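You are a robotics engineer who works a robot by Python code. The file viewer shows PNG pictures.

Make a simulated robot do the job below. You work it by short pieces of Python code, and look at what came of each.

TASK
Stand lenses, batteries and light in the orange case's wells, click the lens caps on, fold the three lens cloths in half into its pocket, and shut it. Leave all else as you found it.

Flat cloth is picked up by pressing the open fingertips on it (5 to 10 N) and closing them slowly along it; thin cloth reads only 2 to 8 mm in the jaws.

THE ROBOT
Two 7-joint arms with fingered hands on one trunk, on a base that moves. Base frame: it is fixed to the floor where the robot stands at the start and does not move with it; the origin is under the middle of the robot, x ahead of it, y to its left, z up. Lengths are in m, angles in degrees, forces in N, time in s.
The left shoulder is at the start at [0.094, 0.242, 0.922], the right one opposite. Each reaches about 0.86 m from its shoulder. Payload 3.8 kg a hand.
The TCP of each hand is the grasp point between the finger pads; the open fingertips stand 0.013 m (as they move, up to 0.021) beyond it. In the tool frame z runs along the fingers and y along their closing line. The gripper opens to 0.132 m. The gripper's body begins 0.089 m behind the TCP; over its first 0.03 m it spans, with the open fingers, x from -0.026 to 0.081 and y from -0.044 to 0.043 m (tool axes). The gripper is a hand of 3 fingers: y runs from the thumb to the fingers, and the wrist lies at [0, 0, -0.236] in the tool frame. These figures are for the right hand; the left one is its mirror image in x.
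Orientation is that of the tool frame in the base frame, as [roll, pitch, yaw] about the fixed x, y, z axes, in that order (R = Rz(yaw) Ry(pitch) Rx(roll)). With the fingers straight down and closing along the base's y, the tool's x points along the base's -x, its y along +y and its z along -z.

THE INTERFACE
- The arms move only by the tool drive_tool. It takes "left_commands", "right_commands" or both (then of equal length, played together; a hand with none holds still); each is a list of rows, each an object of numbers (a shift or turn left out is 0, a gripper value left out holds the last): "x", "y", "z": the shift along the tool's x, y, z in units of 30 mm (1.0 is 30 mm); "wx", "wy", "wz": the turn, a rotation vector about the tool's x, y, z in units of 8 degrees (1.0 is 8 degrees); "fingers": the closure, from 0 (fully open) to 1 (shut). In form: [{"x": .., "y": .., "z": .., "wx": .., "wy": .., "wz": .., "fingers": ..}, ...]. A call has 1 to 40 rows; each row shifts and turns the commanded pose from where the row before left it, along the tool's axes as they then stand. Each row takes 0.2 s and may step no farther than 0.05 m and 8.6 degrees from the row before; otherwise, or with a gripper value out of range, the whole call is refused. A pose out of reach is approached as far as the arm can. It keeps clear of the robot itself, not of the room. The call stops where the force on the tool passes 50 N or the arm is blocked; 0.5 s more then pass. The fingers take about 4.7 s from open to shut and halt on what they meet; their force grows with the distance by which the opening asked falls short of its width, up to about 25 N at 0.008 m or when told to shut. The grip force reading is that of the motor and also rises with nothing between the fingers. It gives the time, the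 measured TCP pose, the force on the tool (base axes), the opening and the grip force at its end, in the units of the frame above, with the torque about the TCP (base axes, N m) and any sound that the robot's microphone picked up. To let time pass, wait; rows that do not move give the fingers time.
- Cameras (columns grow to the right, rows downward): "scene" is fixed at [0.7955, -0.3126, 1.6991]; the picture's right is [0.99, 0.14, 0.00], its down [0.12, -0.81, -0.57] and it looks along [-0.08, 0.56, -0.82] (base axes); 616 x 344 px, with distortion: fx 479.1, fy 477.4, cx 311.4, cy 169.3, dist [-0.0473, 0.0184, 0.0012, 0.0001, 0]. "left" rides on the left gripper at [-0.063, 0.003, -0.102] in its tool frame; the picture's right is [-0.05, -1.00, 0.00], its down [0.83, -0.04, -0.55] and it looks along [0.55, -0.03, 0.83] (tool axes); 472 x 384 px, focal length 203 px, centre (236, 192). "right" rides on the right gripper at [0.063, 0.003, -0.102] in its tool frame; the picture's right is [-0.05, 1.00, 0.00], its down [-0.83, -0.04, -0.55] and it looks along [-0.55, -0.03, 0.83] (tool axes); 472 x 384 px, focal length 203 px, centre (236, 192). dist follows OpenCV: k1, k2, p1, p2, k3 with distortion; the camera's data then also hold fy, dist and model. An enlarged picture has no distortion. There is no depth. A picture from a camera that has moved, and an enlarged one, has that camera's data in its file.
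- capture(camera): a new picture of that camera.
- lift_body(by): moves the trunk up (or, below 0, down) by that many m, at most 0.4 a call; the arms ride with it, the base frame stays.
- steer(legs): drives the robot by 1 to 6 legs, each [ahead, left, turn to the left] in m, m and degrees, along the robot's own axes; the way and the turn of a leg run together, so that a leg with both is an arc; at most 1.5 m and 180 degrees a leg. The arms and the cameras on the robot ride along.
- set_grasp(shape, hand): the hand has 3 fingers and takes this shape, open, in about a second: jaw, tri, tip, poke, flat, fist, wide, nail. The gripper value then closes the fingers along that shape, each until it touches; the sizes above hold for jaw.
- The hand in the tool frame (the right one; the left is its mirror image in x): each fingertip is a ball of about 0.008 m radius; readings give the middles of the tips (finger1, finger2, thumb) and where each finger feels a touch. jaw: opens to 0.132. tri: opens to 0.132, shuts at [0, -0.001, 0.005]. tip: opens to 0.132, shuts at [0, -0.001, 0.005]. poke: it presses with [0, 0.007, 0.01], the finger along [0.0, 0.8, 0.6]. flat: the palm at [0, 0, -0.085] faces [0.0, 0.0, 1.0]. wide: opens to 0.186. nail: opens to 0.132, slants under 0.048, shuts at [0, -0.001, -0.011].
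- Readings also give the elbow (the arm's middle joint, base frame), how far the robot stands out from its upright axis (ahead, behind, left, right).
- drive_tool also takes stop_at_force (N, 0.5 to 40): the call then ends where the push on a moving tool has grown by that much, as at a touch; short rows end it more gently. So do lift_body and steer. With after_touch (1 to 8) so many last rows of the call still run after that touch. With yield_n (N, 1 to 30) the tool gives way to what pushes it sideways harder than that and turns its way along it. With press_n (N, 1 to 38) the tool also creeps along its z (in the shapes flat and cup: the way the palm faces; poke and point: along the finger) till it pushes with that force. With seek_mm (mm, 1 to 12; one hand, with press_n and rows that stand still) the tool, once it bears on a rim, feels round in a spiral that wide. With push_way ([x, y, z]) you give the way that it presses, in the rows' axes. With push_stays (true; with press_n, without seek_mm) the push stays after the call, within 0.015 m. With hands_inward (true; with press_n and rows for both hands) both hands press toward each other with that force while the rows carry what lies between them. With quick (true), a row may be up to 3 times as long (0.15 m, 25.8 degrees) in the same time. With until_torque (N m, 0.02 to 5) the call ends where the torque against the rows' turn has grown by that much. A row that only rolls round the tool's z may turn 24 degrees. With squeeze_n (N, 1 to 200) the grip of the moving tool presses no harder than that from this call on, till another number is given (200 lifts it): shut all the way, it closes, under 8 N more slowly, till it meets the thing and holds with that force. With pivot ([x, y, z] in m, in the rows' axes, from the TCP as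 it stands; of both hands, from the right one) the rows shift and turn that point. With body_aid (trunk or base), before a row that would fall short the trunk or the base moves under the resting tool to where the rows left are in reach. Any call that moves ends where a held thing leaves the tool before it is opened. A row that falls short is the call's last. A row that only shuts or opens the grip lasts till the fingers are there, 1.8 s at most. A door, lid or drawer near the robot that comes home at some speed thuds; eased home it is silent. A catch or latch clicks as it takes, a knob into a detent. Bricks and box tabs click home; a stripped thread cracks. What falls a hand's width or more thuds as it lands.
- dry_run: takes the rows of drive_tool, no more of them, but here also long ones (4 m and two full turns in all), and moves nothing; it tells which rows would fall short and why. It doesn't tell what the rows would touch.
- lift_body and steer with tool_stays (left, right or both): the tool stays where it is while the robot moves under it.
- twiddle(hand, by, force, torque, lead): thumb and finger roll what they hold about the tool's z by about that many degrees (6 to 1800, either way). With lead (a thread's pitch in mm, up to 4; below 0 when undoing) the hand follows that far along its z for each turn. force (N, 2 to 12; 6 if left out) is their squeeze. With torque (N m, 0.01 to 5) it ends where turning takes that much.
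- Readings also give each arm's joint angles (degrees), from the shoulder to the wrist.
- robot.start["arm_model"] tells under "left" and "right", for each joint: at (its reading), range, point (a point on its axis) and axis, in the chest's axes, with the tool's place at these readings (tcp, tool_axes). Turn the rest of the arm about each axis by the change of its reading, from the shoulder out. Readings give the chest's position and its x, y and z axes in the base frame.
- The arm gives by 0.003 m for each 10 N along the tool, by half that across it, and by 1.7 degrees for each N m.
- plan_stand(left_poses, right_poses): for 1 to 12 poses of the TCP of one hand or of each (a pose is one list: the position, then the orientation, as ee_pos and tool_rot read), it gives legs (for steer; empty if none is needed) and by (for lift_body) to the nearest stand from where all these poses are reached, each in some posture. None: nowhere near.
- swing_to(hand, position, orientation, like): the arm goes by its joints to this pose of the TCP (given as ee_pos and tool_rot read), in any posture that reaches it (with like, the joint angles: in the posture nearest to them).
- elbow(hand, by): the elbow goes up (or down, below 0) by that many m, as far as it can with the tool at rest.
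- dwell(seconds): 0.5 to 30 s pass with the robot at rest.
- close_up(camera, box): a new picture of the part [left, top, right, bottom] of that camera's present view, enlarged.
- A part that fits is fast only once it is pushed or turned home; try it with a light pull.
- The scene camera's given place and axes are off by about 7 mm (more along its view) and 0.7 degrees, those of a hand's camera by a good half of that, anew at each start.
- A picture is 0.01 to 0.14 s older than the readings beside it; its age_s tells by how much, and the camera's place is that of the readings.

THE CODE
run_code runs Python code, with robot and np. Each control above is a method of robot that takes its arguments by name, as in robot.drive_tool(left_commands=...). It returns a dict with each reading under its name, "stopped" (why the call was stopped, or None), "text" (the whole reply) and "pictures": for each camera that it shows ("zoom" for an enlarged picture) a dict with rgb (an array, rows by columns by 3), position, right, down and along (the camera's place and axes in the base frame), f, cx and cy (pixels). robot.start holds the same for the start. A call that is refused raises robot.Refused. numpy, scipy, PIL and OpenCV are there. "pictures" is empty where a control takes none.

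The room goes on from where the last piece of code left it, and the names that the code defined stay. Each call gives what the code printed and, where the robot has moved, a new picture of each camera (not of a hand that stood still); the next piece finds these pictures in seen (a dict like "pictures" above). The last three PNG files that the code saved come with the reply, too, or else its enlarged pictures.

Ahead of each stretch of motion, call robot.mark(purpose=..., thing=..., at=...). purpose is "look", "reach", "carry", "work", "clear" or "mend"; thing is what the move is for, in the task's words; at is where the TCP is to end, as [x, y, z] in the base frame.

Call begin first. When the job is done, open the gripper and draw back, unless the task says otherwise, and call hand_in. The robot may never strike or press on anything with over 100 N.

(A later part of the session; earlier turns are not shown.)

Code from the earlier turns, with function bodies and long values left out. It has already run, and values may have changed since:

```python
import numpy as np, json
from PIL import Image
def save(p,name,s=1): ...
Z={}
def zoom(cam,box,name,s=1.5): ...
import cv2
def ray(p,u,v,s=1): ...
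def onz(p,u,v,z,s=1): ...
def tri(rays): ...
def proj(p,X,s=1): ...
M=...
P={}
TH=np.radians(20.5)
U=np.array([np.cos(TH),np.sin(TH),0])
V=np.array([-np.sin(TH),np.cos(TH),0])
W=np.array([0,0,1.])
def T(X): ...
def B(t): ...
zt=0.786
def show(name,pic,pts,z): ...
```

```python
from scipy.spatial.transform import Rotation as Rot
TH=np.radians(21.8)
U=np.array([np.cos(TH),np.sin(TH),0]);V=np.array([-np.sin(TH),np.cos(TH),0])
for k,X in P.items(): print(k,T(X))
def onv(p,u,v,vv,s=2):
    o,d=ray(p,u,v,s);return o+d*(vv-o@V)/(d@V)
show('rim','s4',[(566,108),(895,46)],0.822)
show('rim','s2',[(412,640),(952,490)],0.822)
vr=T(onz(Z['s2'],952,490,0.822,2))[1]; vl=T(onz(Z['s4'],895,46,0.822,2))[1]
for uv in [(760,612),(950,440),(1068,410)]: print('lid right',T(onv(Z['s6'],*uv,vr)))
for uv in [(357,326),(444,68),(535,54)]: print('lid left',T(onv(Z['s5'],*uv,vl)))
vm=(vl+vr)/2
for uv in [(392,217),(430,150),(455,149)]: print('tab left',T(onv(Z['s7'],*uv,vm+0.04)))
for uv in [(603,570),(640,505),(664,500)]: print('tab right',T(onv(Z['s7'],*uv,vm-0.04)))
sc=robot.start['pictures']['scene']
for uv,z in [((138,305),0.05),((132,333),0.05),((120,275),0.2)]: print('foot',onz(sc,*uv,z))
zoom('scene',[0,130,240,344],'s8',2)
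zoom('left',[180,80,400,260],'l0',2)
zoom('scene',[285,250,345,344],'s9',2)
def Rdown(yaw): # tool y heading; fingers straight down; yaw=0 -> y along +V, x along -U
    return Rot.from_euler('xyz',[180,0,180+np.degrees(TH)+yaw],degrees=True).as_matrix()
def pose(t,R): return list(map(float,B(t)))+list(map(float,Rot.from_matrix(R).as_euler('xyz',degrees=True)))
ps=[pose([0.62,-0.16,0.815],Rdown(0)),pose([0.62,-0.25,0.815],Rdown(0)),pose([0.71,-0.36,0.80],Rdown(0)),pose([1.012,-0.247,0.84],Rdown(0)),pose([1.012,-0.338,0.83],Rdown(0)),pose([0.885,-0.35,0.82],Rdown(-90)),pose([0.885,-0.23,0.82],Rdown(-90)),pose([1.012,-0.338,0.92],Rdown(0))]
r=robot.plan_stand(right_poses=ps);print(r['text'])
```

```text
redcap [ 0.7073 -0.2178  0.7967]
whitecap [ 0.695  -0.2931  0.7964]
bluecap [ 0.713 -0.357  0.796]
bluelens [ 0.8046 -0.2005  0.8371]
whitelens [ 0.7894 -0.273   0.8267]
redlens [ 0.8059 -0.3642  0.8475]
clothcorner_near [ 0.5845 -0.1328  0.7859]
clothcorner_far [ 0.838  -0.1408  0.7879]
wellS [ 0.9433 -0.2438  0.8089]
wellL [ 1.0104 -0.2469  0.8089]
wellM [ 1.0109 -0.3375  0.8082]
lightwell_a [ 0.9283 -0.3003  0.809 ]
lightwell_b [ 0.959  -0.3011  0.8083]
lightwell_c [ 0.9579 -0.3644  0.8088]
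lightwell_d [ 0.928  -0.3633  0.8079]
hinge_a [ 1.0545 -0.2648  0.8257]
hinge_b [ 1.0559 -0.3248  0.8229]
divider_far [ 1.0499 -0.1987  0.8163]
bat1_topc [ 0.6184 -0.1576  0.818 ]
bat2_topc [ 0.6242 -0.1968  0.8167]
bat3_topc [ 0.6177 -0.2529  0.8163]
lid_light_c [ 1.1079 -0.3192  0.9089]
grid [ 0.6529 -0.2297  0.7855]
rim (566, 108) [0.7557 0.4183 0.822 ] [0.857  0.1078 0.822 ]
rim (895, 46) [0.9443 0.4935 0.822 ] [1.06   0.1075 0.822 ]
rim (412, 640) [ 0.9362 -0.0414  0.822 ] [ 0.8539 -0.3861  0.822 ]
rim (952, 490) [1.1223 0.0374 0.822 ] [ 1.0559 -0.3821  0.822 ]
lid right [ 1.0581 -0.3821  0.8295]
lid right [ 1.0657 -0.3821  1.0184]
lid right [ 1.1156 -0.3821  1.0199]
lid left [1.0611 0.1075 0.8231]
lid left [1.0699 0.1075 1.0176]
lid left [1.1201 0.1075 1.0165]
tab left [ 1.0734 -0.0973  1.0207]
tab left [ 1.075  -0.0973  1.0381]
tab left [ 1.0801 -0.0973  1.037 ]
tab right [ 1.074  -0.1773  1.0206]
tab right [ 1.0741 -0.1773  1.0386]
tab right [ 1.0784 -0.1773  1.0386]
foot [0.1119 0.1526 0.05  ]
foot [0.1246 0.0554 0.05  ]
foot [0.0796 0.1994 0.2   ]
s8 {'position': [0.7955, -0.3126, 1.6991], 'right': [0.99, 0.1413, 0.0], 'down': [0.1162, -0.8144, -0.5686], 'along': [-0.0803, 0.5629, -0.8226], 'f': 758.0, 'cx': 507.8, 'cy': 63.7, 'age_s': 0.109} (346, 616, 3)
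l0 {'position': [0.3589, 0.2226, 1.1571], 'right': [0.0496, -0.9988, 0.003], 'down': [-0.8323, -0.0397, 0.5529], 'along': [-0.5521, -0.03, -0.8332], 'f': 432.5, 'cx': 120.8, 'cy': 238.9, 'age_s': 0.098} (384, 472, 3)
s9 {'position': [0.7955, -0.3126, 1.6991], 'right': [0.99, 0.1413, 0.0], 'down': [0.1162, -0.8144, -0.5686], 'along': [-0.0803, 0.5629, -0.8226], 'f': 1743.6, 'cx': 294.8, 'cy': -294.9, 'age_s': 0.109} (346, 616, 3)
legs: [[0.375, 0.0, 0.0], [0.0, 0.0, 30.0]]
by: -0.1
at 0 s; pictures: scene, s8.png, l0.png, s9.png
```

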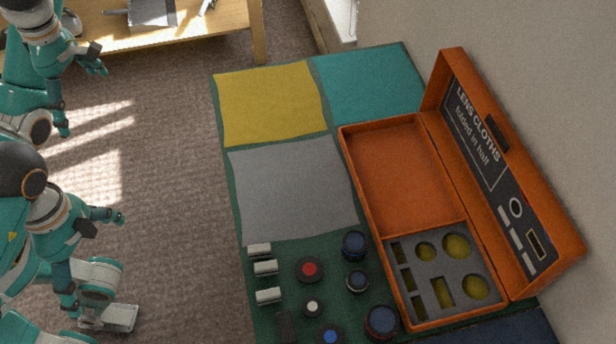

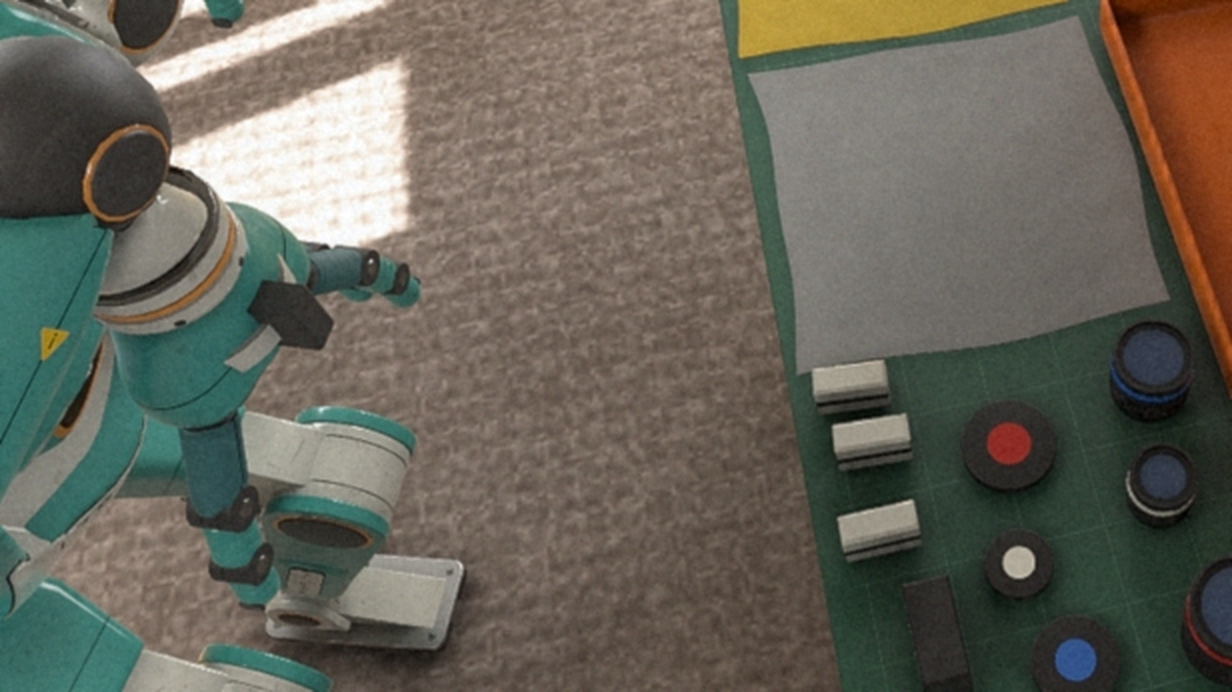

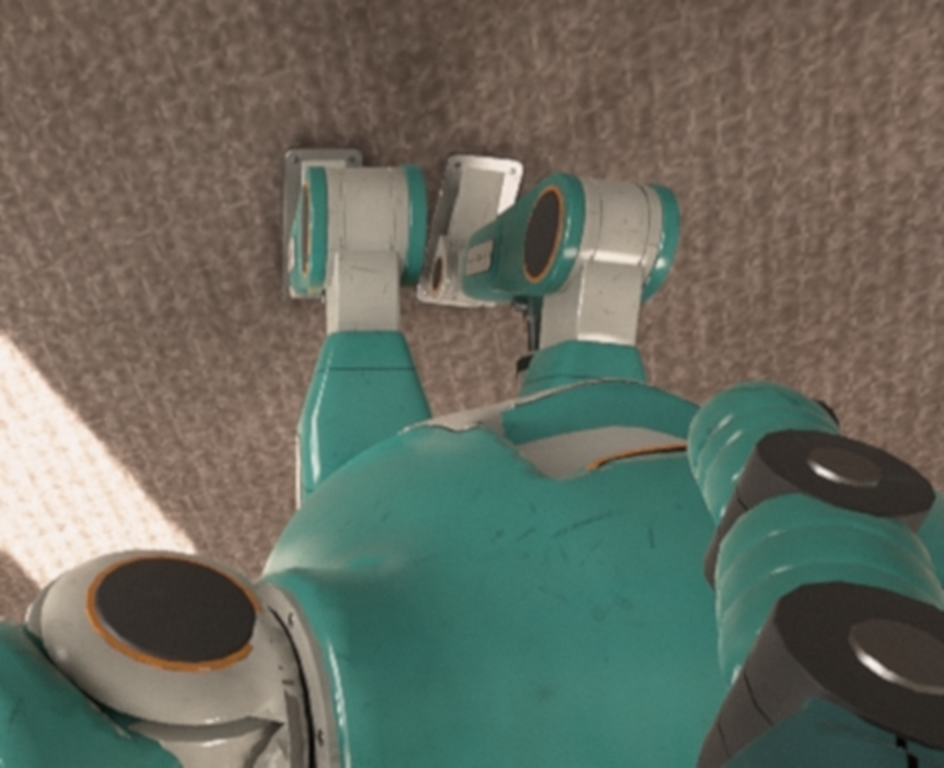

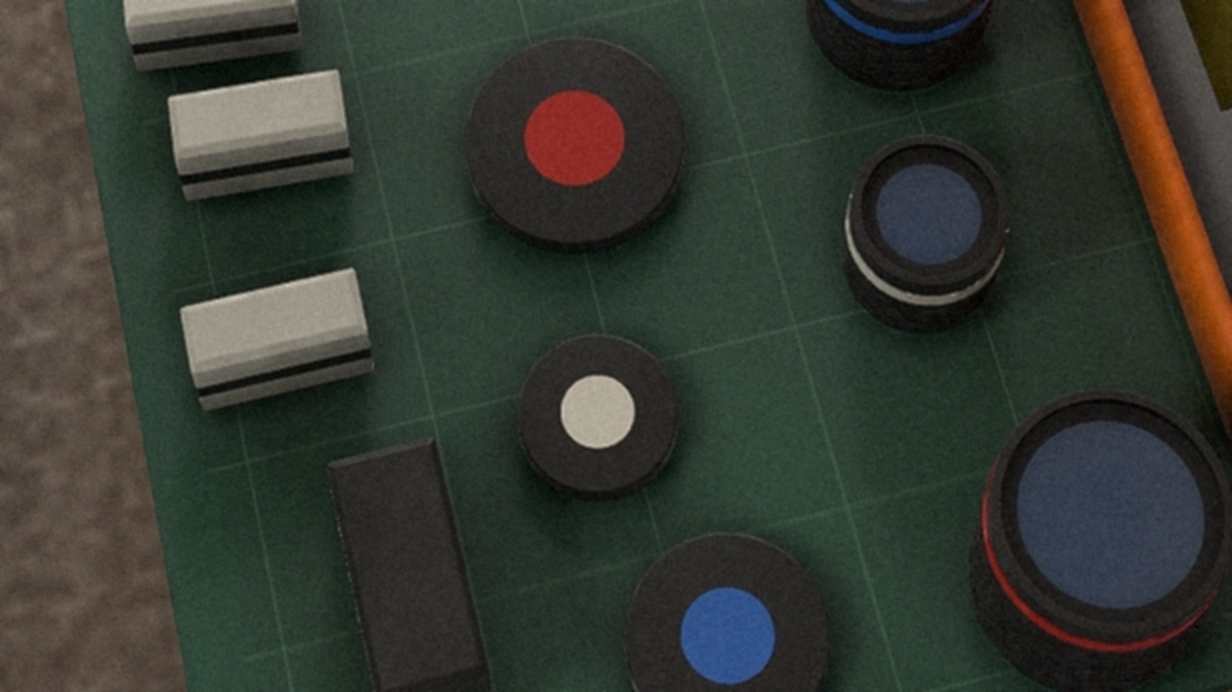

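```python
from scipy.optimize import least_squares
AM=robot.start['arm_model']
def fk(side,q,cp,cR,links=False):
    m=AM[side];R=np.eye(3);t=np.zeros(3);pts=[]
    for i in range(7):
        a=np.array(m['axis'][i]);a=a/np.linalg.norm(a);p=np.array(m['point'][i])
        pts.append(R@p+t)
        Ri=Rot.from_rotvec(a*np.radians(q[i]-m['at'][i])).as_matrix()
        t=t+R@(p-Ri@p);R=R@Ri
    pos=cp+cR@(R@np.array(m['tcp'])+t);Rt=cR@R@np.array(m['tool_axes']).T
    if links: return pos,Rt,[cp+cR@x for x in pts]
    return pos,Rt
S=robot.start
cp0=np.array(S['chest position']);cR0=np.array(S['chest axes']).T
for s in ['left','right']:
    p,R,l=fk(s,S[s+'_joint angles'],cp0,cR0,True);print(p,Rot.from_matrix(R).as_euler('xyz',degrees=True),S[s+'_ee_pos'],np.array(l))
def ik(side,pos,R,cp,cR,q0,wq=0.002,qref=None):
    rg=np.array(AM[side]['range']);mid=rg.mean(1);half=(rg[:,1]-rg[:,0])/2
    def f(q):
        p,Rt=fk(side,q,cp,cR)
        e=np.concatenate([(p-pos)*10,Rot.from_matrix(Rt@R.T).as_rotvec()*3,wq*10*((q-mid)/half)**3])
        return e
    r=least_squares(f,np.clip(q0,rg[:,0]+1,rg[:,1]-1),bounds=(rg[:,0],rg[:,1]),x_scale=50,max_nfev=60)
    p,Rt,l=fk(side,r.x,cp,cR,True)
    return r.x,np.linalg.norm(p-pos),np.degrees(np.linalg.norm(Rot.from_matrix(Rt@R.T).as_rotvec())),l[3]
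def chest_at(bu,bv,hd,cx,cz,pitch):
    Rz=Rot.from_euler('z',np.degrees(TH)+hd,degrees=True).as_matrix()
    return B([bu,bv,0])+Rz@np.array([cx,0,cz]),Rz@Rot.from_euler('y',pitch,degrees=True).as_matrix()
tests=[([0.62,-0.16,0.815],0),([0.62,-0.25,0.815],0),([0.645,-0.34,0.82],-90),([0.645,-0.34,0.82],90),([0.71,-0.36,0.80],0),([1.012,-0.247,0.84],0),([1.012,-0.338,0.92],0),([0.885,-0.35,0.82],-90),([0.885,-0.35,0.82],90)]
for (cx,cz,pi) in [(0.0674,0.938,36.4),(0.05,1.04,26),(0.01,1.18,5)]:
    cp,cR=chest_at(0.38,-0.1,0,cx,cz,pi);print('chest',cx,cz,pi)
    for t,y in tests:
        q,e,ea,el=ik('right',B(t),Rdown(y),cp,cR,np.array(S['right_joint angles']));print(t,y,np.round(q),round(e,4),round(ea,1),T(el))
```

```text
[0.2959 0.2175 1.0552] [-179.7427    0.2353  179.8163] [0.2963, 0.2175, 1.0547] [[0.0835 0.1738 0.926 ]
 [0.0942 0.2419 0.9219]
 [0.1111 0.3108 0.9876]
 [0.1646 0.4522 1.1579]
 [0.2123 0.3876 1.217 ]
 [0.295  0.2186 1.2916]
 [0.2952 0.2183 1.2365]]
[ 0.4302 -0.071   1.036 ] [-179.8407   -0.3744  179.8366] [0.4302, -0.0712, 1.036] [[ 0.0835 -0.174   0.926 ]
 [ 0.1108 -0.2312  0.9534]
 [ 0.1791 -0.2691  1.0103]
 [ 0.3451 -0.3308  1.1534]
 [ 0.3871 -0.2553  1.2033]
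 [ 0.4317 -0.0704  1.2723]
 [ 0.4314 -0.0706  1.2174]]
chest 0.0674 0.938 36.4
[0.62, -0.16, 0.815] 0 [ 117.   30.  -40.  144.  115. -115.   53.] 0.0044 0.6 [ 0.8179 -0.3368  0.9162]
[0.62, -0.25, 0.815] 0 [ 113.   50.  -31.  144.  126. -115.   37.] 0.0424 5.2 [ 0.7964 -0.4517  0.9297]
[0.645, -0.34, 0.82] -90 [ 170.  102. -106.  144.  125.  -91.   72.] 0.0443 5.5 [ 0.5907 -0.6191  1.0624]
[0.645, -0.34, 0.82] 90 [  85.   82.   -4.  144.  129. -115.  -89.] 0.0354 4.3 [ 0.6632 -0.6112  0.9285]
[0.71, -0.36, 0.8] 0 [  76.   93.  -10.  144.  114. -104.  -13.] 0.0003 0.0 [ 0.6203 -0.6327  0.9525]
[1.012, -0.247, 0.84] 0 [138.  55. -84.  71. 105. -96. -44.] 0.0 0.0 [ 0.7866 -0.4394  1.0355]
[1.012, -0.338, 0.92] 0 [ 145.   63.  -86.   64.  107. -105.  -56.] 0.0 0.0 [ 0.7586 -0.472   1.0709]
[0.885, -0.35, 0.82] -90 [130.  85. -76. 110. 106. -95.  55.] 0.0 0.0 [ 0.6926 -0.5766  1.0229]
[0.885, -0.35, 0.82] 90 [ 129.   84.  -75.  109.  106.  -95. -125.] 0.0 0.0 [ 0.6934 -0.5768  1.0204]
chest 0.05 1.04 26
[0.62, -0.16, 0.815] 0 [  90.   30.  -55.  144.   89. -115.   39.] 0.0123 1.8 [ 0.7762 -0.3771  0.9285]
[0.62, -0.25, 0.815] 0 [  81.   47.  -44.  144.   95. -115.   21.] 0.0483 7.2 [ 0.7421 -0.4828  0.9296]
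[0.645, -0.34, 0.82] -90 [ 164.   84. -147.  144.  105.  -57.   69.] 0.0455 6.8 [ 0.6181 -0.5698  1.2238]
[0.645, -0.34, 0.82] 90 [  54.   68.  -12.  144.   98. -115. -100.] 0.0431 6.4 [ 0.6231 -0.6059  0.9324]
[0.71, -0.36, 0.8] 0 [  47.   67.   -9.  144.   86. -115.  -18.] 0.0014 0.2 [ 0.6017 -0.6101  0.9142]
[1.012, -0.247, 0.84] 0 [117.  50. -85.  70. 101. -86. -45.] 0.0 0.0 [ 0.7809 -0.4362  1.0924]
[1.012, -0.338, 0.92] 0 [124.  61. -87.  69. 106. -92. -55.] 0.0 0.0 [ 0.7511 -0.4828  1.1356]
[0.885, -0.35, 0.82] -90 [110.  79. -82. 109.  98. -81.  54.] 0.0 0.0 [ 0.6899 -0.5727  1.0987]
[0.885, -0.35, 0.82] 90 [ 109.   78.  -81.  109.   97.  -82. -125.] 0.0 0.0 [ 0.69   -0.5732  1.0961]
chest 0.01 1.18 5
[0.62, -0.16, 0.815] 0 [  85.   34. -101.  134.   65.  -72.   32.] 0.0 0.0 [ 0.7441 -0.4121  1.1539]
[0.62, -0.25, 0.815] 0 [ 74.  54. -98. 144.  58. -75.  19.] 0.0 0.0 [ 0.69   -0.5263  1.1421]
[0.645, -0.34, 0.82] -90 [ 55.  75. -79. 143.  61. -75.  83.] 0.0 0.0 [ 0.5867 -0.6194  1.1458]
[0.645, -0.34, 0.82] 90 [ 59.  76. -84. 143.  61. -73. -95.] 0.0 0.0 [ 0.5934 -0.6168  1.1571]
[0.71, -0.36, 0.8] 0 [ 58.  74. -79. 129.  67. -70. -18.] 0.0 0.0 [ 0.5973 -0.6134  1.1483]
[1.012, -0.247, 0.84] 0 [ 82.  27. -77.  43.  88. -79. -58.] 0.0 0.0 [ 0.748  -0.3744  1.136 ]
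[1.012, -0.338, 0.92] 0 [ 87.  43. -81.  53.  96. -82. -63.] 0.0 0.0 [ 0.7361 -0.4477  1.1927]
[0.885, -0.35, 0.82] -90 [ 73.  59. -81.  92.  85. -71.  49.] 0.0 0.0 [ 0.679  -0.5432  1.1549]
[0.885, -0.35, 0.82] 90 [  74.   59.  -83.   92.   85.  -70. -131.] 0.0 0.0 [ 0.6804 -0.5422  1.1593]
at 0 s; pictures: none, as the robot has not moved
```

```python
robot.mark(purpose='reach',thing='lenses',at=[0.43,-0.07,1.24])
r=robot.lift_body(by=0.2);print(r['text']);last=r
```

```text
t: 3.6
left_ee_pos: [0.2965, 0.2177, 1.2541]
left_tool_rot: [-179.8, 0.1, 179.8]
left_contact_force: [-0.1, -0.2, -0.1]
left_wrist_torque: [0.03, -0.01, 0.0]
left_gripper_width: 0.132
left_grasp_force: 0.1
left_shape: jaw
left_fingertips: [[-0.0126, 0.0735, 0.0058], [0.0113, 0.0743, 0.0051], [0.0005, -0.0752, 0.0035]]
left_joint angles: [18.6, 144.9, 41.3, 100.7, -27.6, 102.4, -44.3]
left_elbow: [0.0881, 0.4131, 1.3999]
right_ee_pos: [0.4303, -0.0716, 1.2356]
right_tool_rot: [-179.9, -0.3, 179.8]
right_contact_force: [0.3, 0.2, -0.2]
right_wrist_torque: [-0.04, 0.06, 0.0]
right_gripper_width: 0.132
right_grasp_force: 0.1
right_shape: jaw
right_fingertips: [[0.0123, 0.0742, 0.0057], [-0.0113, 0.0737, 0.0053], [-0.0004, -0.0749, 0.0044]]
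right_joint angles: [136.8, 49.8, -66.8, 80.6, 120.5, -114.9, -18.7]
right_elbow: [0.321, -0.3129, 1.334]
trunk travel left (down, up): [-0.432, 0.05]
robot x, y, heading: [-0.0024, -0.0, 0.1]
stands out: [0.48, 0.28, 0.49, 0.38]
chest position: [0.0199, -0.0001, 1.1355]
chest axes: [[0.9465, 0.0, -0.3228], [0.0, 1.0, 0.0], [0.3228, 0.0, 0.9465]]
at 4 s; pictures: scene, right, left
```

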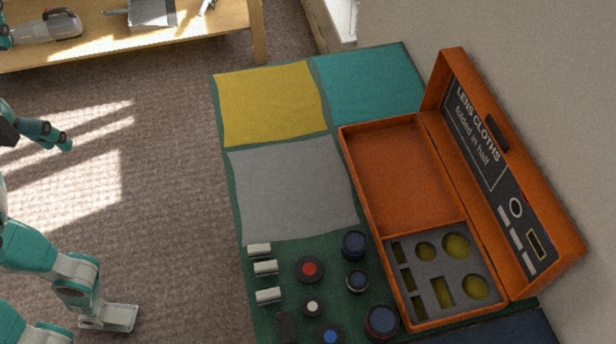

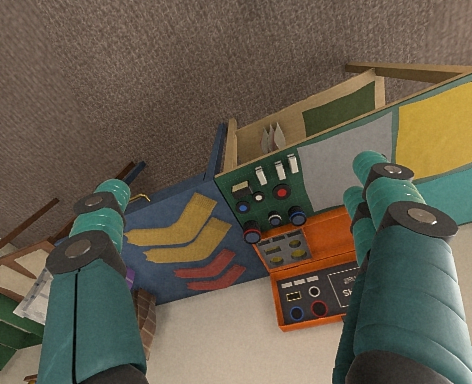

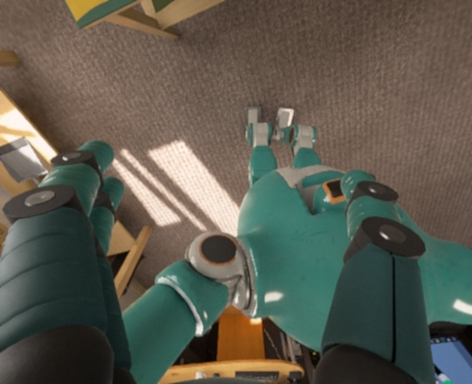

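```python
zoom('right',[220,145,340,265],'r3',2)
zoom('right',[250,225,370,340],'r4',2)
tests=[([0.62,-0.16,0.815],0),([0.62,-0.25,0.815],0),([0.645,-0.34,0.82],-90),([0.71,-0.36,0.80],0),([1.012,-0.247,0.84],0),([1.012,-0.338,0.92],0),([0.885,-0.35,0.82],-90),([0.885,-0.23,0.82],-90)]
for bu,bv in [(0.38,-0.06),(0.40,-0.04),(0.40,0.0)]:
    cp,cR=chest_at(bu,bv,0,0.0223,1.1355,18.8);print('base',bu,bv)
    for t,y in tests:
        q,e,ea,el=ik('right',B(t),Rdown(y),cp,cR,np.array([90,50,-80,90,90,-85,0.]));print(t,y,np.round(q),round(e,4),round(ea,1),T(el))
```

```text
r3 {'position': [0.3681, -0.0687, 1.3381], 'right': [0.0547, 0.9985, -0.0012], 'down': [0.8336, -0.0449, 0.5504], 'along': [0.5495, -0.0312, -0.8349], 'f': 648.7, 'cx': 95.2, 'cy': 150.4, 'age_s': 0.096} (384, 472, 3)
r4 {'position': [0.3681, -0.0687, 1.3381], 'right': [0.0547, 0.9985, -0.0012], 'down': [0.8336, -0.0449, 0.5504], 'along': [0.5495, -0.0312, -0.8349], 'f': 676.9, 'cx': -11.1, 'cy': -110.2, 'age_s': 0.096} (384, 472, 3)
base 0.38 -0.06
[0.62, -0.16, 0.815] 0 [  59.   38.  -57.  144.   62. -115.   14.] 0.0049 0.7 [ 0.6642 -0.4305  0.9378]
[0.62, -0.25, 0.815] 0 [  42.   50.  -36.  144.   64. -115.   -9.] 0.0276 3.8 [ 0.5842 -0.5116  0.933 ]
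[0.645, -0.34, 0.82] -90 [  20.   56.   -7.  144.   65. -115.   57.] 0.0114 1.6 [ 0.4868 -0.5601  0.9407]
[0.71, -0.36, 0.8] 0 [ 60.  90. -62. 135.  75. -72. -26.] 0.0 0.0 [ 0.562  -0.6002  1.1356]
[1.012, -0.247, 0.84] 0 [ 99.  44. -81.  58.  94. -80. -55.] 0.0 0.0 [ 0.7558 -0.3932  1.1259]
[1.012, -0.338, 0.92] 0 [105.  56. -83.  60. 100. -85. -63.] 0.0 0.0 [ 0.7333 -0.4448  1.1763]
[0.885, -0.35, 0.82] -90 [ 88.  73. -80.  99.  89. -73.  46.] 0.0 0.0 [ 0.6661 -0.535   1.142 ]
[0.885, -0.23, 0.82] -90 [ 96.  58. -85.  98.  88. -74.  61.] 0.0 0.0 [ 0.7222 -0.4672  1.1382]
base 0.4 -0.04
[0.62, -0.16, 0.815] 0 [  57.   39.  -57.  144.   63. -115.   13.] 0.0218 3.0 [ 0.6765 -0.4194  0.9353]
[0.62, -0.25, 0.815] 0 [  35.   52.  -31.  144.   64. -115.  -14.] 0.041 5.7 [ 0.5752 -0.5059  0.9292]
[0.645, -0.34, 0.82] -90 [  13.   59.   -1.  144.   67. -111.   53.] 0.019 2.7 [ 0.4747 -0.5561  0.957 ]
[0.71, -0.36, 0.8] 0 [ 41.  92. -43. 137.  74. -74. -30.] 0.0 0.0 [ 0.5453 -0.5924  1.1274]
[1.012, -0.247, 0.84] 0 [ 98.  50. -82.  67.  94. -79. -52.] 0.0 0.0 [ 0.7643 -0.405   1.1323]
[1.012, -0.338, 0.92] 0 [104.  62. -84.  68. 100. -84. -62.] 0.0 0.0 [ 0.7367 -0.4521  1.1814]
[0.885, -0.35, 0.82] -90 [ 86.  77. -79. 103.  89. -73.  46.] 0.0 0.0 [ 0.6655 -0.5324  1.1458]
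[0.885, -0.23, 0.82] -90 [ 94.  63. -84. 104.  87. -74.  63.] 0.0 0.0 [ 0.7271 -0.4695  1.1412]
base 0.4 0.0
[0.62, -0.16, 0.815] 0 [  49.   45.  -48.  144.   64. -115.    2.] 0.0336 4.7 [ 0.6404 -0.4203  0.9322]
[0.62, -0.25, 0.815] 0 [  23.   54.  -15.  144.   64. -115.  -28.] 0.0402 5.6 [ 0.5166 -0.4892  0.9295]
[0.645, -0.34, 0.82] -90 [-36. 111.  26. 144.  76. -57.  62.] 0.0001 0.0 [ 0.5052 -0.5445  1.2239]
[0.71, -0.36, 0.8] 0 [ 24.  95. -27. 133.  77. -70. -39.] 0.0 0.0 [ 0.5138 -0.5594  1.1423]
[1.012, -0.247, 0.84] 0 [ 96.  54. -81.  67.  94. -79. -56.] 0.0 0.0 [ 0.7537 -0.3869  1.1328]
[1.012, -0.338, 0.92] 0 [102.  64. -83.  65. 100. -85. -67.] 0.0 0.0 [ 0.7271 -0.4261  1.1796]
[0.885, -0.35, 0.82] -90 [ 82.  81. -76. 101.  90. -72.  39.] 0.0 0.0 [ 0.6466 -0.5061  1.1473]
[0.885, -0.23, 0.82] -90 [ 92.  68. -83. 105.  87. -73.  57.] 0.0 0.0 [ 0.7068 -0.4542  1.1425]
at 4 s; pictures: r3.png, r4.png
```

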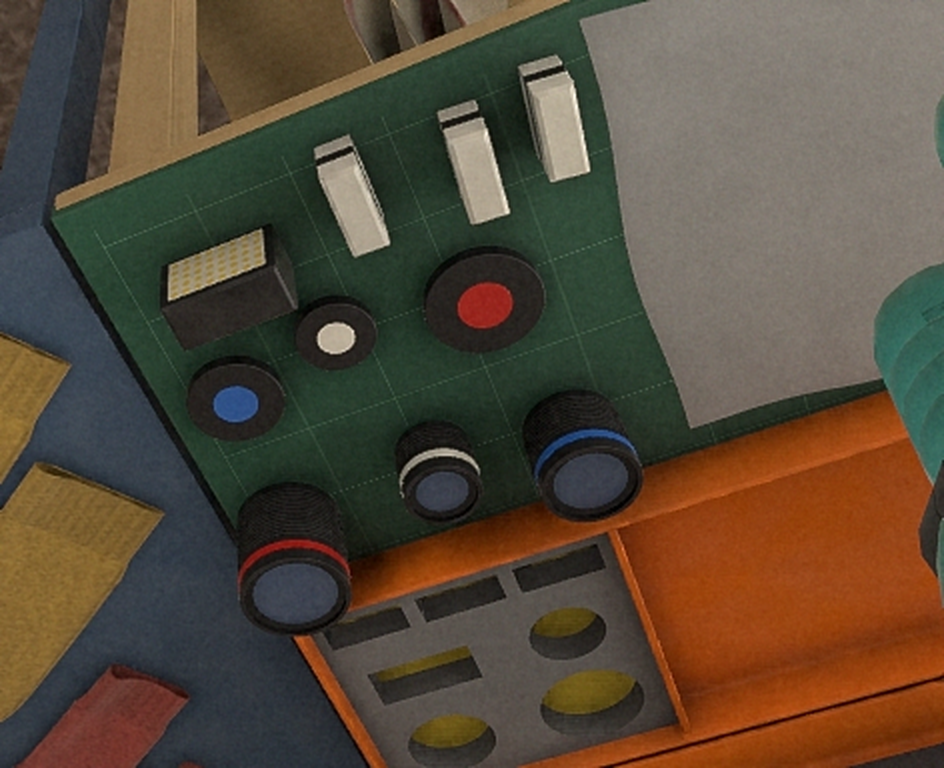

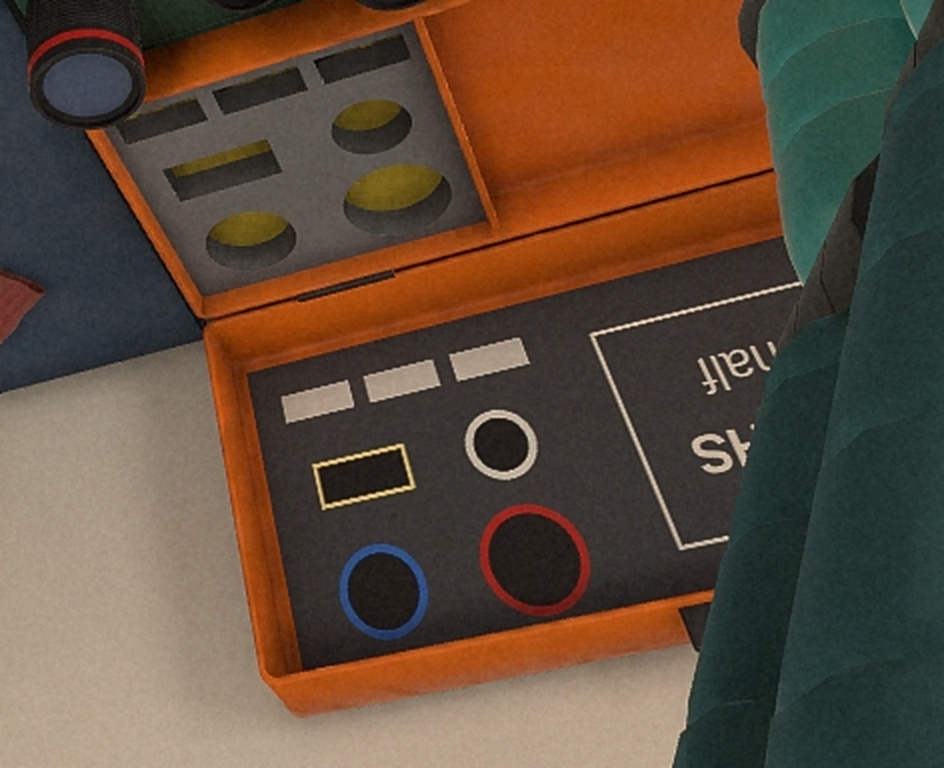

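```python
tests=[([0.62,-0.16,0.815],0),([0.62,-0.25,0.815],0),([0.645,-0.34,0.82],-90),([1.012,-0.247,0.84],0),([1.012,-0.247,0.90],0),([1.012,-0.338,0.90],0)]
for bu,bv,hd in [(0.35,-0.06,0),(0.35,-0.10,0),(0.36,-0.14,0),(0.34,-0.06,0),(0.33,-0.06,0),(0.36,-0.10,0)]:
    cp,cR=chest_at(bu,bv,hd,0.0223,1.1355,18.8);print('base',bu,bv,hd)
    for t,y in tests:
        q,e,ea,el=ik('right',B(t),Rdown(y),cp,cR,np.array([85,60,-100,110,70,-70,0.]));print('  ',t,y,np.round(q),round(e,4),round(ea,1),T(el))
```

```text
base 0.35 -0.06 0
   [0.62, -0.16, 0.815] 0 [101.  51. -96. 142.  72. -74.  25.] 0.0 0.0 [ 0.7127 -0.429   1.1435]
   [0.62, -0.25, 0.815] 0 [ 138.   49. -147.  144.   63.  -32.   29.] 0.0097 1.4 [ 0.6863 -0.3848  1.3076]
   [0.645, -0.34, 0.82] -90 [ 52.  89. -50. 144.  75. -79.  71.] 0.0 0.0 [ 0.5213 -0.604   1.123 ]
   [1.012, -0.247, 0.84] 0 [ 99.  36. -77.  42.  92. -82. -63.] 0.0 0.0 [ 0.735  -0.3529  1.1151]
   [1.012, -0.247, 0.9] 0 [105.  39. -81.  45.  97. -86. -62.] 0.0 0.0 [ 0.7351 -0.3589  1.1531]
   [1.012, -0.338, 0.9] 0 [102.  48. -80.  45.  97. -86. -71.] 0.0 0.0 [ 0.7215 -0.4072  1.1531]
base 0.35 -0.1 0
   [0.62, -0.16, 0.815] 0 [104.  43. -96. 137.  74. -73.  29.] 0.0 0.0 [ 0.7299 -0.4214  1.1466]
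   [0.62, -0.25, 0.815] 0 [ 143.   34. -147.  144.   55.  -25.   49.] 0.0018 0.3 [ 0.6897 -0.3381  1.3281]
   [0.645, -0.34, 0.82] -90 [ 47.  74. -41. 144.  72. -93.  76.] 0.0001 0.0 [ 0.5458 -0.622   1.0484]
   [1.012, -0.247, 0.84] 0 [100.  31. -77.  39.  91. -83. -61.] 0.0 0.0 [ 0.7387 -0.3629  1.1131]
   [1.012, -0.247, 0.9] 0 [106.  34. -80.  42.  96. -87. -60.] 0.0 0.0 [ 0.7397 -0.3698  1.1511]
   [1.012, -0.338, 0.9] 0 [104.  44. -81.  46.  97. -86. -67.] 0.0 0.0 [ 0.7276 -0.4289  1.1538]
base 0.36 -0.14 0
   [0.62, -0.16, 0.815] 0 [107.  34. -96. 133.  76. -72.  33.] 0.0 0.0 [ 0.7495 -0.4112  1.1492]
   [0.62, -0.25, 0.815] 0 [ 111.   50. -108.  144.   70.  -64.   30.] 0.0002 0.0 [ 0.7264 -0.4922  1.1908]
   [0.645, -0.34, 0.82] -90 [  41.   52.  -30.  144.   64. -115.   77.] 0.0029 0.4 [ 0.5608 -0.6018  0.9419]
   [1.012, -0.247, 0.84] 0 [101.  28. -78.  41.  91. -83. -56.] 0.0 0.0 [ 0.7498 -0.3859  1.1142]
   [1.012, -0.247, 0.9] 0 [107.  31. -81.  43.  96. -86. -55.] 0.0 0.0 [ 0.751  -0.3923  1.1525]
   [1.012, -0.338, 0.9] 0 [105.  43. -82.  51.  98. -85. -60.] 0.0 0.0 [ 0.7399 -0.4604  1.1576]
base 0.34 -0.06 0
   [0.62, -0.16, 0.815] 0 [100.  52. -95. 140.  73. -74.  22.] 0.0 0.0 [ 0.7009 -0.4329  1.1433]
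   [0.62, -0.25, 0.815] 0 [ 138.   50. -147.  144.   63.  -32.   28.] 0.0038 0.5 [ 0.6736 -0.3903  1.309 ]
   [0.645, -0.34, 0.82] -90 [ 57.  89. -55. 142.  75. -77.  70.] 0.0 0.0 [ 0.5194 -0.6012  1.1303]
   [1.012, -0.247, 0.84] 0 [ 99.  32. -75.  34.  90. -83. -68.] 0.0 0.0 [ 0.7275 -0.3327  1.1108]
   [1.012, -0.247, 0.9] 0 [105.  36. -79.  37.  95. -87. -66.] 0.0 0.0 [ 0.7283 -0.341   1.1483]
   [1.012, -0.338, 0.9] 0 [102.  44. -78.  38.  96. -87. -74.] 0.0 0.0 [ 0.7176 -0.3893  1.1484]
base 0.33 -0.06 0
   [0.62, -0.16, 0.815] 0 [100.  52. -94. 138.  74. -74.  20.] 0.0 0.0 [ 0.6894 -0.4361  1.1431]
   [0.62, -0.25, 0.815] 0 [ 124.   64. -129.  144.   69.  -50.   15.] 0.0003 0.0 [ 0.6495 -0.4703  1.2513]
   [0.645, -0.34, 0.82] -90 [ 62.  89. -60. 140.  76. -76.  69.] 0.0 0.0 [ 0.5173 -0.598   1.1374]
   [1.012, -0.247, 0.84] 0 [100.  26. -70.  22.  85. -85. -74.] 0.0001 0.0 [ 0.7192 -0.3003  1.1071]
   [1.012, -0.247, 0.9] 0 [105.  31. -76.  28.  92. -89. -71.] 0.0 0.0 [ 0.7209 -0.3155  1.1428]
   [1.012, -0.338, 0.9] 0 [103.  39. -75.  28.  92. -89. -79.] 0.0 0.0 [ 0.7141 -0.3642  1.1429]
base 0.36 -0.1 0
   [0.62, -0.16, 0.815] 0 [105.  42. -97. 138.  74. -73.  31.] 0.0 0.0 [ 0.7413 -0.4161  1.1472]
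   [0.62, -0.25, 0.815] 0 [ 144.   32. -147.  144.   55.  -24.   51.] 0.0073 1.0 [ 0.7002 -0.3274  1.3273]
   [0.645, -0.34, 0.82] -90 [  32.   55.  -19.  144.   65. -115.   67.] 0.0035 0.5 [ 0.519  -0.5841  0.9417]
   [1.012, -0.247, 0.84] 0 [100.  34. -79.  45.  92. -82. -58.] 0.0 0.0 [ 0.7472 -0.38    1.1171]
   [1.012, -0.247, 0.9] 0 [106.  37. -82.  48.  97. -86. -57.] 0.0 0.0 [ 0.7475 -0.3854  1.1555]
   [1.012, -0.338, 0.9] 0 [104.  47. -82.  51.  98. -85. -64.] 0.0 0.0 [ 0.7328 -0.4431  1.1579]
at 4 s; pictures: none, as the robot has not moved
```

```python
robot.mark(purpose='reach',thing='lenses',at=[float(x) for x in B([0.777,-0.18,1.236])])
r=robot.steer(legs=[[0.364,-0.043,21.7]]);print(r['text']);last=r
bx,by,bh=r['robot x, y, heading'];print(T([bx,by,0]),T(r['right_ee_pos']),T(r['left_ee_pos']))
```

```text
t: 6.6
left_ee_pos: [0.5579, 0.3389, 1.255]
left_tool_rot: [-179.8, 0.2, -158.4]
left_contact_force: [0.0, -0.2, -0.2]
left_wrist_torque: [0.04, 0.0, 0.0]
left_gripper_width: 0.132
left_grasp_force: 0.1
left_shape: jaw
left_fingertips: [[-0.0126, 0.0735, 0.0058], [0.0113, 0.0743, 0.0051], [0.0005, -0.0752, 0.0035]]
left_joint angles: [18.7, 144.9, 41.3, 100.6, -27.6, 102.5, -44.3]
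left_elbow: [0.2919, 0.4429, 1.4]
right_ee_pos: [0.7899, 0.1211, 1.2361]
right_tool_rot: [-179.9, -0.2, -158.3]
right_contact_force: [0.1, 0.1, -0.2]
right_wrist_torque: [-0.02, 0.03, 0.0]
right_gripper_width: 0.132
right_grasp_force: 0.1
right_shape: jaw
right_fingertips: [[0.0123, 0.0742, 0.0057], [-0.0113, 0.0737, 0.0053], [-0.0004, -0.0749, 0.0044]]
right_joint angles: [136.8, 49.7, -66.8, 80.5, 120.5, -114.9, -18.7]
right_elbow: [0.779, -0.1432, 1.334]
trunk travel left (down, up): [-0.432, 0.05]
robot x, y, heading: [0.3691, 0.0277, 21.9]
stands out: [0.48, 0.28, 0.49, 0.38]
chest position: [0.3825, 0.0339, 1.1357]
chest axes: [[0.8784, 0.3527, -0.3224], [-0.3726, 0.928, 0.0], [0.2992, 0.1202, 0.9466]]
[ 0.353  -0.1114  0.    ] [ 0.7784 -0.1809  1.2361] [0.6439 0.1075 1.255 ]
at 7 s; pictures: scene, right, left
```

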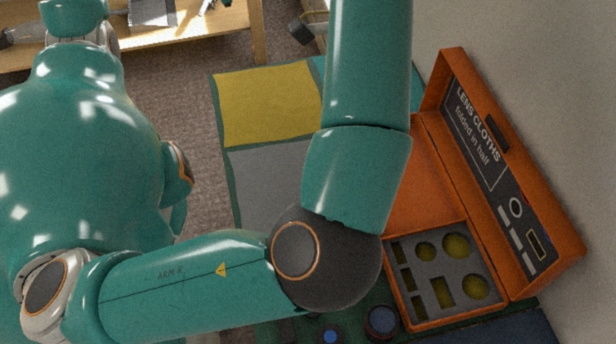

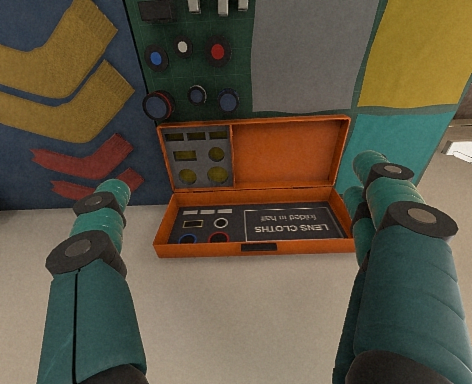

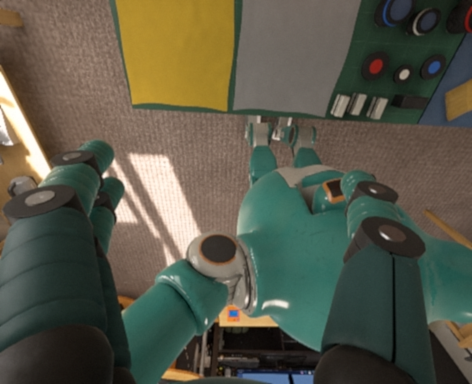

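```python
zoom('right',[135,25,255,125],'r5',2.5)
zoom('right',[148,112,248,198],'r6',2.5)
zoom('left',[320,0,472,130],'l1',2.5)
```

```text
r5 {'position': [0.731, 0.1003, 1.3384], 'right': [-0.3214, 0.947, -0.0008], 'down': [0.79, 0.2686, 0.5512], 'along': [0.5222, 0.1765, -0.8344], 'f': 778.5, 'cx': 393.4, 'cy': 641.3, 'age_s': 0.11} (384, 472, 3)
r6 {'position': [0.731, 0.1003, 1.3384], 'right': [-0.3214, 0.947, -0.0008], 'down': [0.79, 0.2686, 0.5512], 'along': [0.5222, 0.1765, -0.8344], 'f': 905.2, 'cx': 405.7, 'cy': 357.2, 'age_s': 0.11} (384, 472, 3)
l1 {'position': [0.6148, 0.367, 1.3571], 'right': [0.4171, -0.9088, 0.0029], 'down': [-0.7578, -0.346, 0.5531], 'along': [-0.5016, -0.233, -0.8331], 'f': 598.8, 'cx': -225.1, 'cy': 567.1, 'age_s': 0.097} (384, 472, 3)
at 7 s; pictures: r5.png, r6.png, l1.png
```

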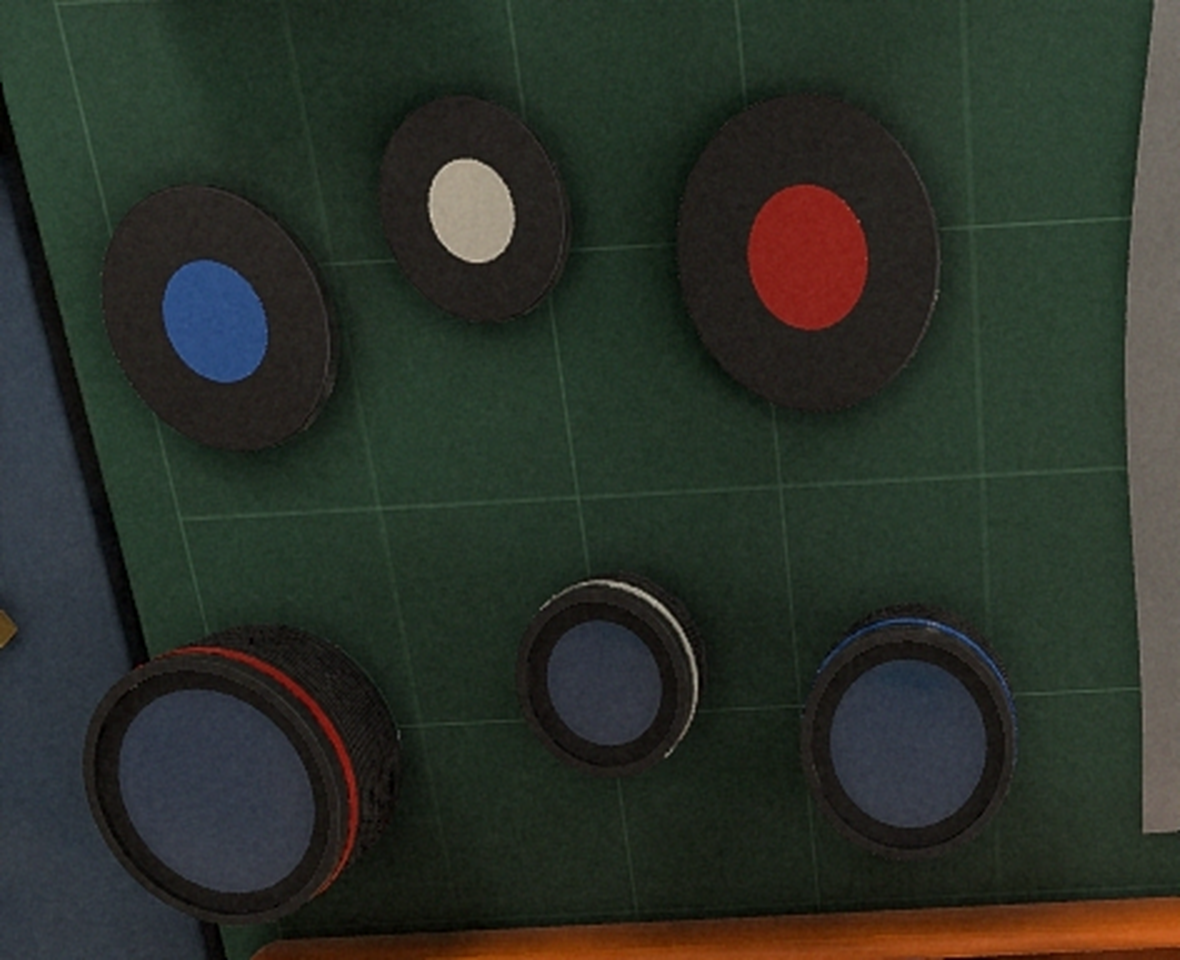

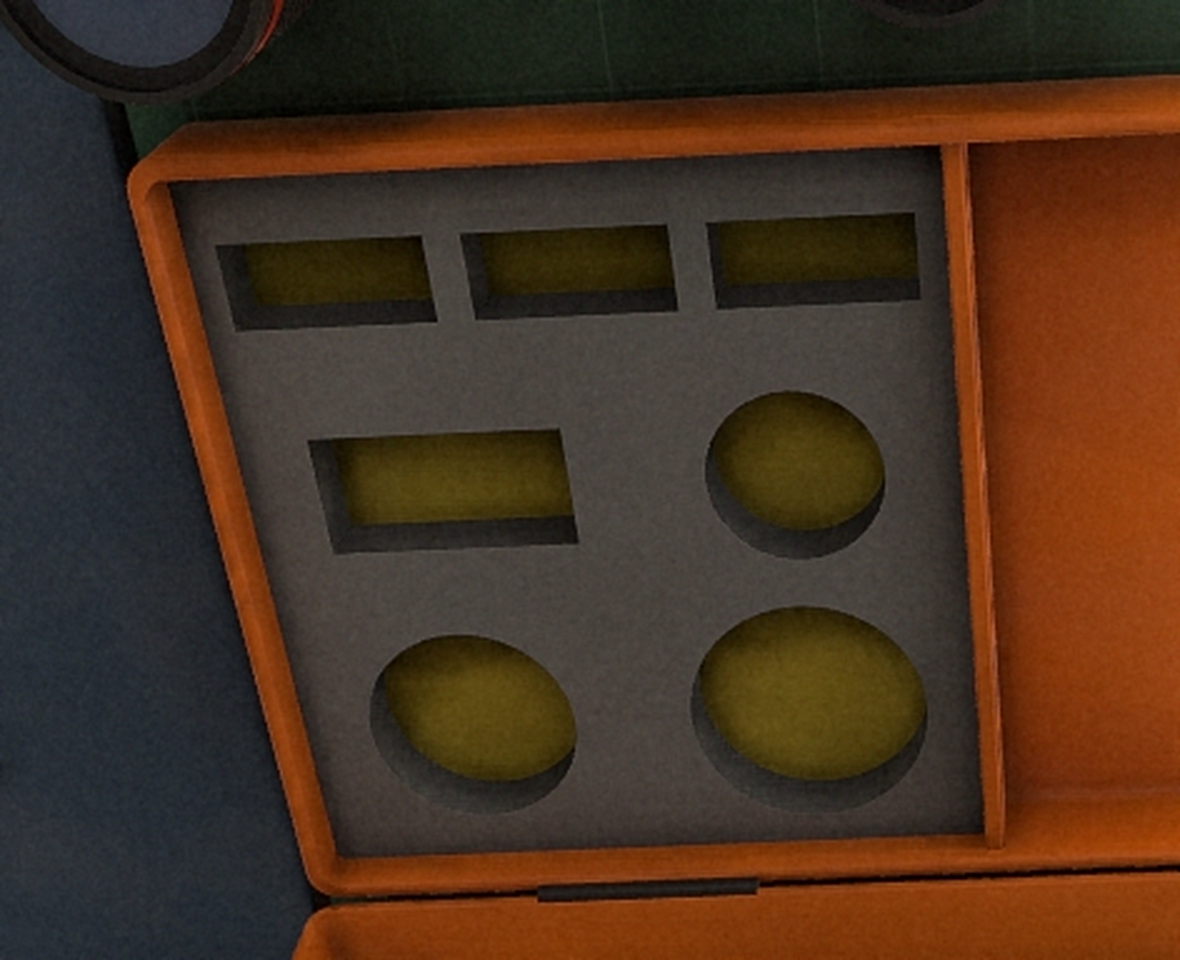

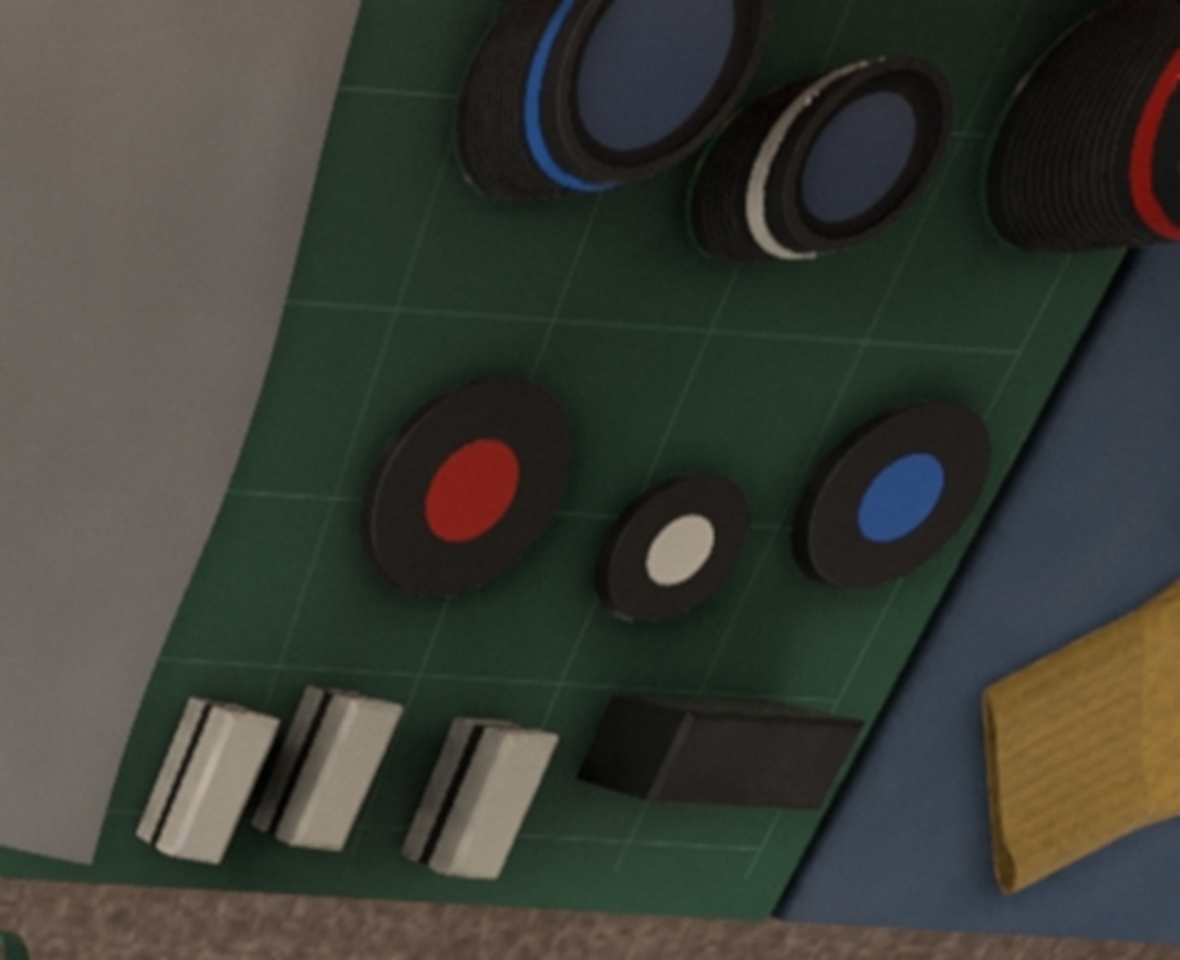

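```python
from PIL import ImageDraw
def toolpose(r,side):
    return np.array(r[side+'_ee_pos']),Rot.from_euler('xyz',r[side+'_tool_rot'],degrees=True).as_matrix()
def drawtips(p,r,side,name,s=2):
    im=Image.fromarray(p['rgb'].astype(np.uint8));im=im.resize((int(im.width*s),int(im.height*s)),Image.LANCZOS);d=ImageDraw.Draw(im)
    pos,R=toolpose(r,side)
    for t in r[side+'_fingertips']:
        X=pos+R@np.array(t);w=X-p['position'];dist=np.linalg.norm(w);w/=dist
        a=np.cross(w,[0,0,1.]);a/=np.linalg.norm(a);b=np.cross(w,a)
        pts=[X+0.008*(np.cos(k)*a+np.sin(k)*b) for k in np.linspace(0,2*np.pi,40)]
        d.line([tuple(x) for x in proj(p,np.array(pts),s)],fill=(255,255,0),width=1)
    im.save(name)
pa=zoom('right',[80,165,160,235],'rt0',2);pb=zoom('right',[330,140,420,220],'rt1',2)
drawtips(pa,last,'right','rt0.png');drawtips(pb,last,'right','rt1.png')
```

```text
rt0 {'position': [0.731, 0.1003, 1.3384], 'right': [-0.3214, 0.947, -0.0008], 'down': [0.79, 0.2686, 0.5512], 'along': [0.5222, 0.1765, -0.8344], 'f': 1112.1, 'cx': 872.3, 'cy': 148.1, 'age_s': 0.11} (384, 472, 3)
rt1 {'position': [0.731, 0.1003, 1.3384], 'right': [-0.3214, 0.947, -0.0008], 'down': [0.79, 0.2686, 0.5512], 'along': [0.5222, 0.1765, -0.8344], 'f': 973.1, 'cx': -431.2, 'cy': 249.6, 'age_s': 0.11} (384, 472, 3)
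at 7 s; pictures: rt0.png, rt1.png
```

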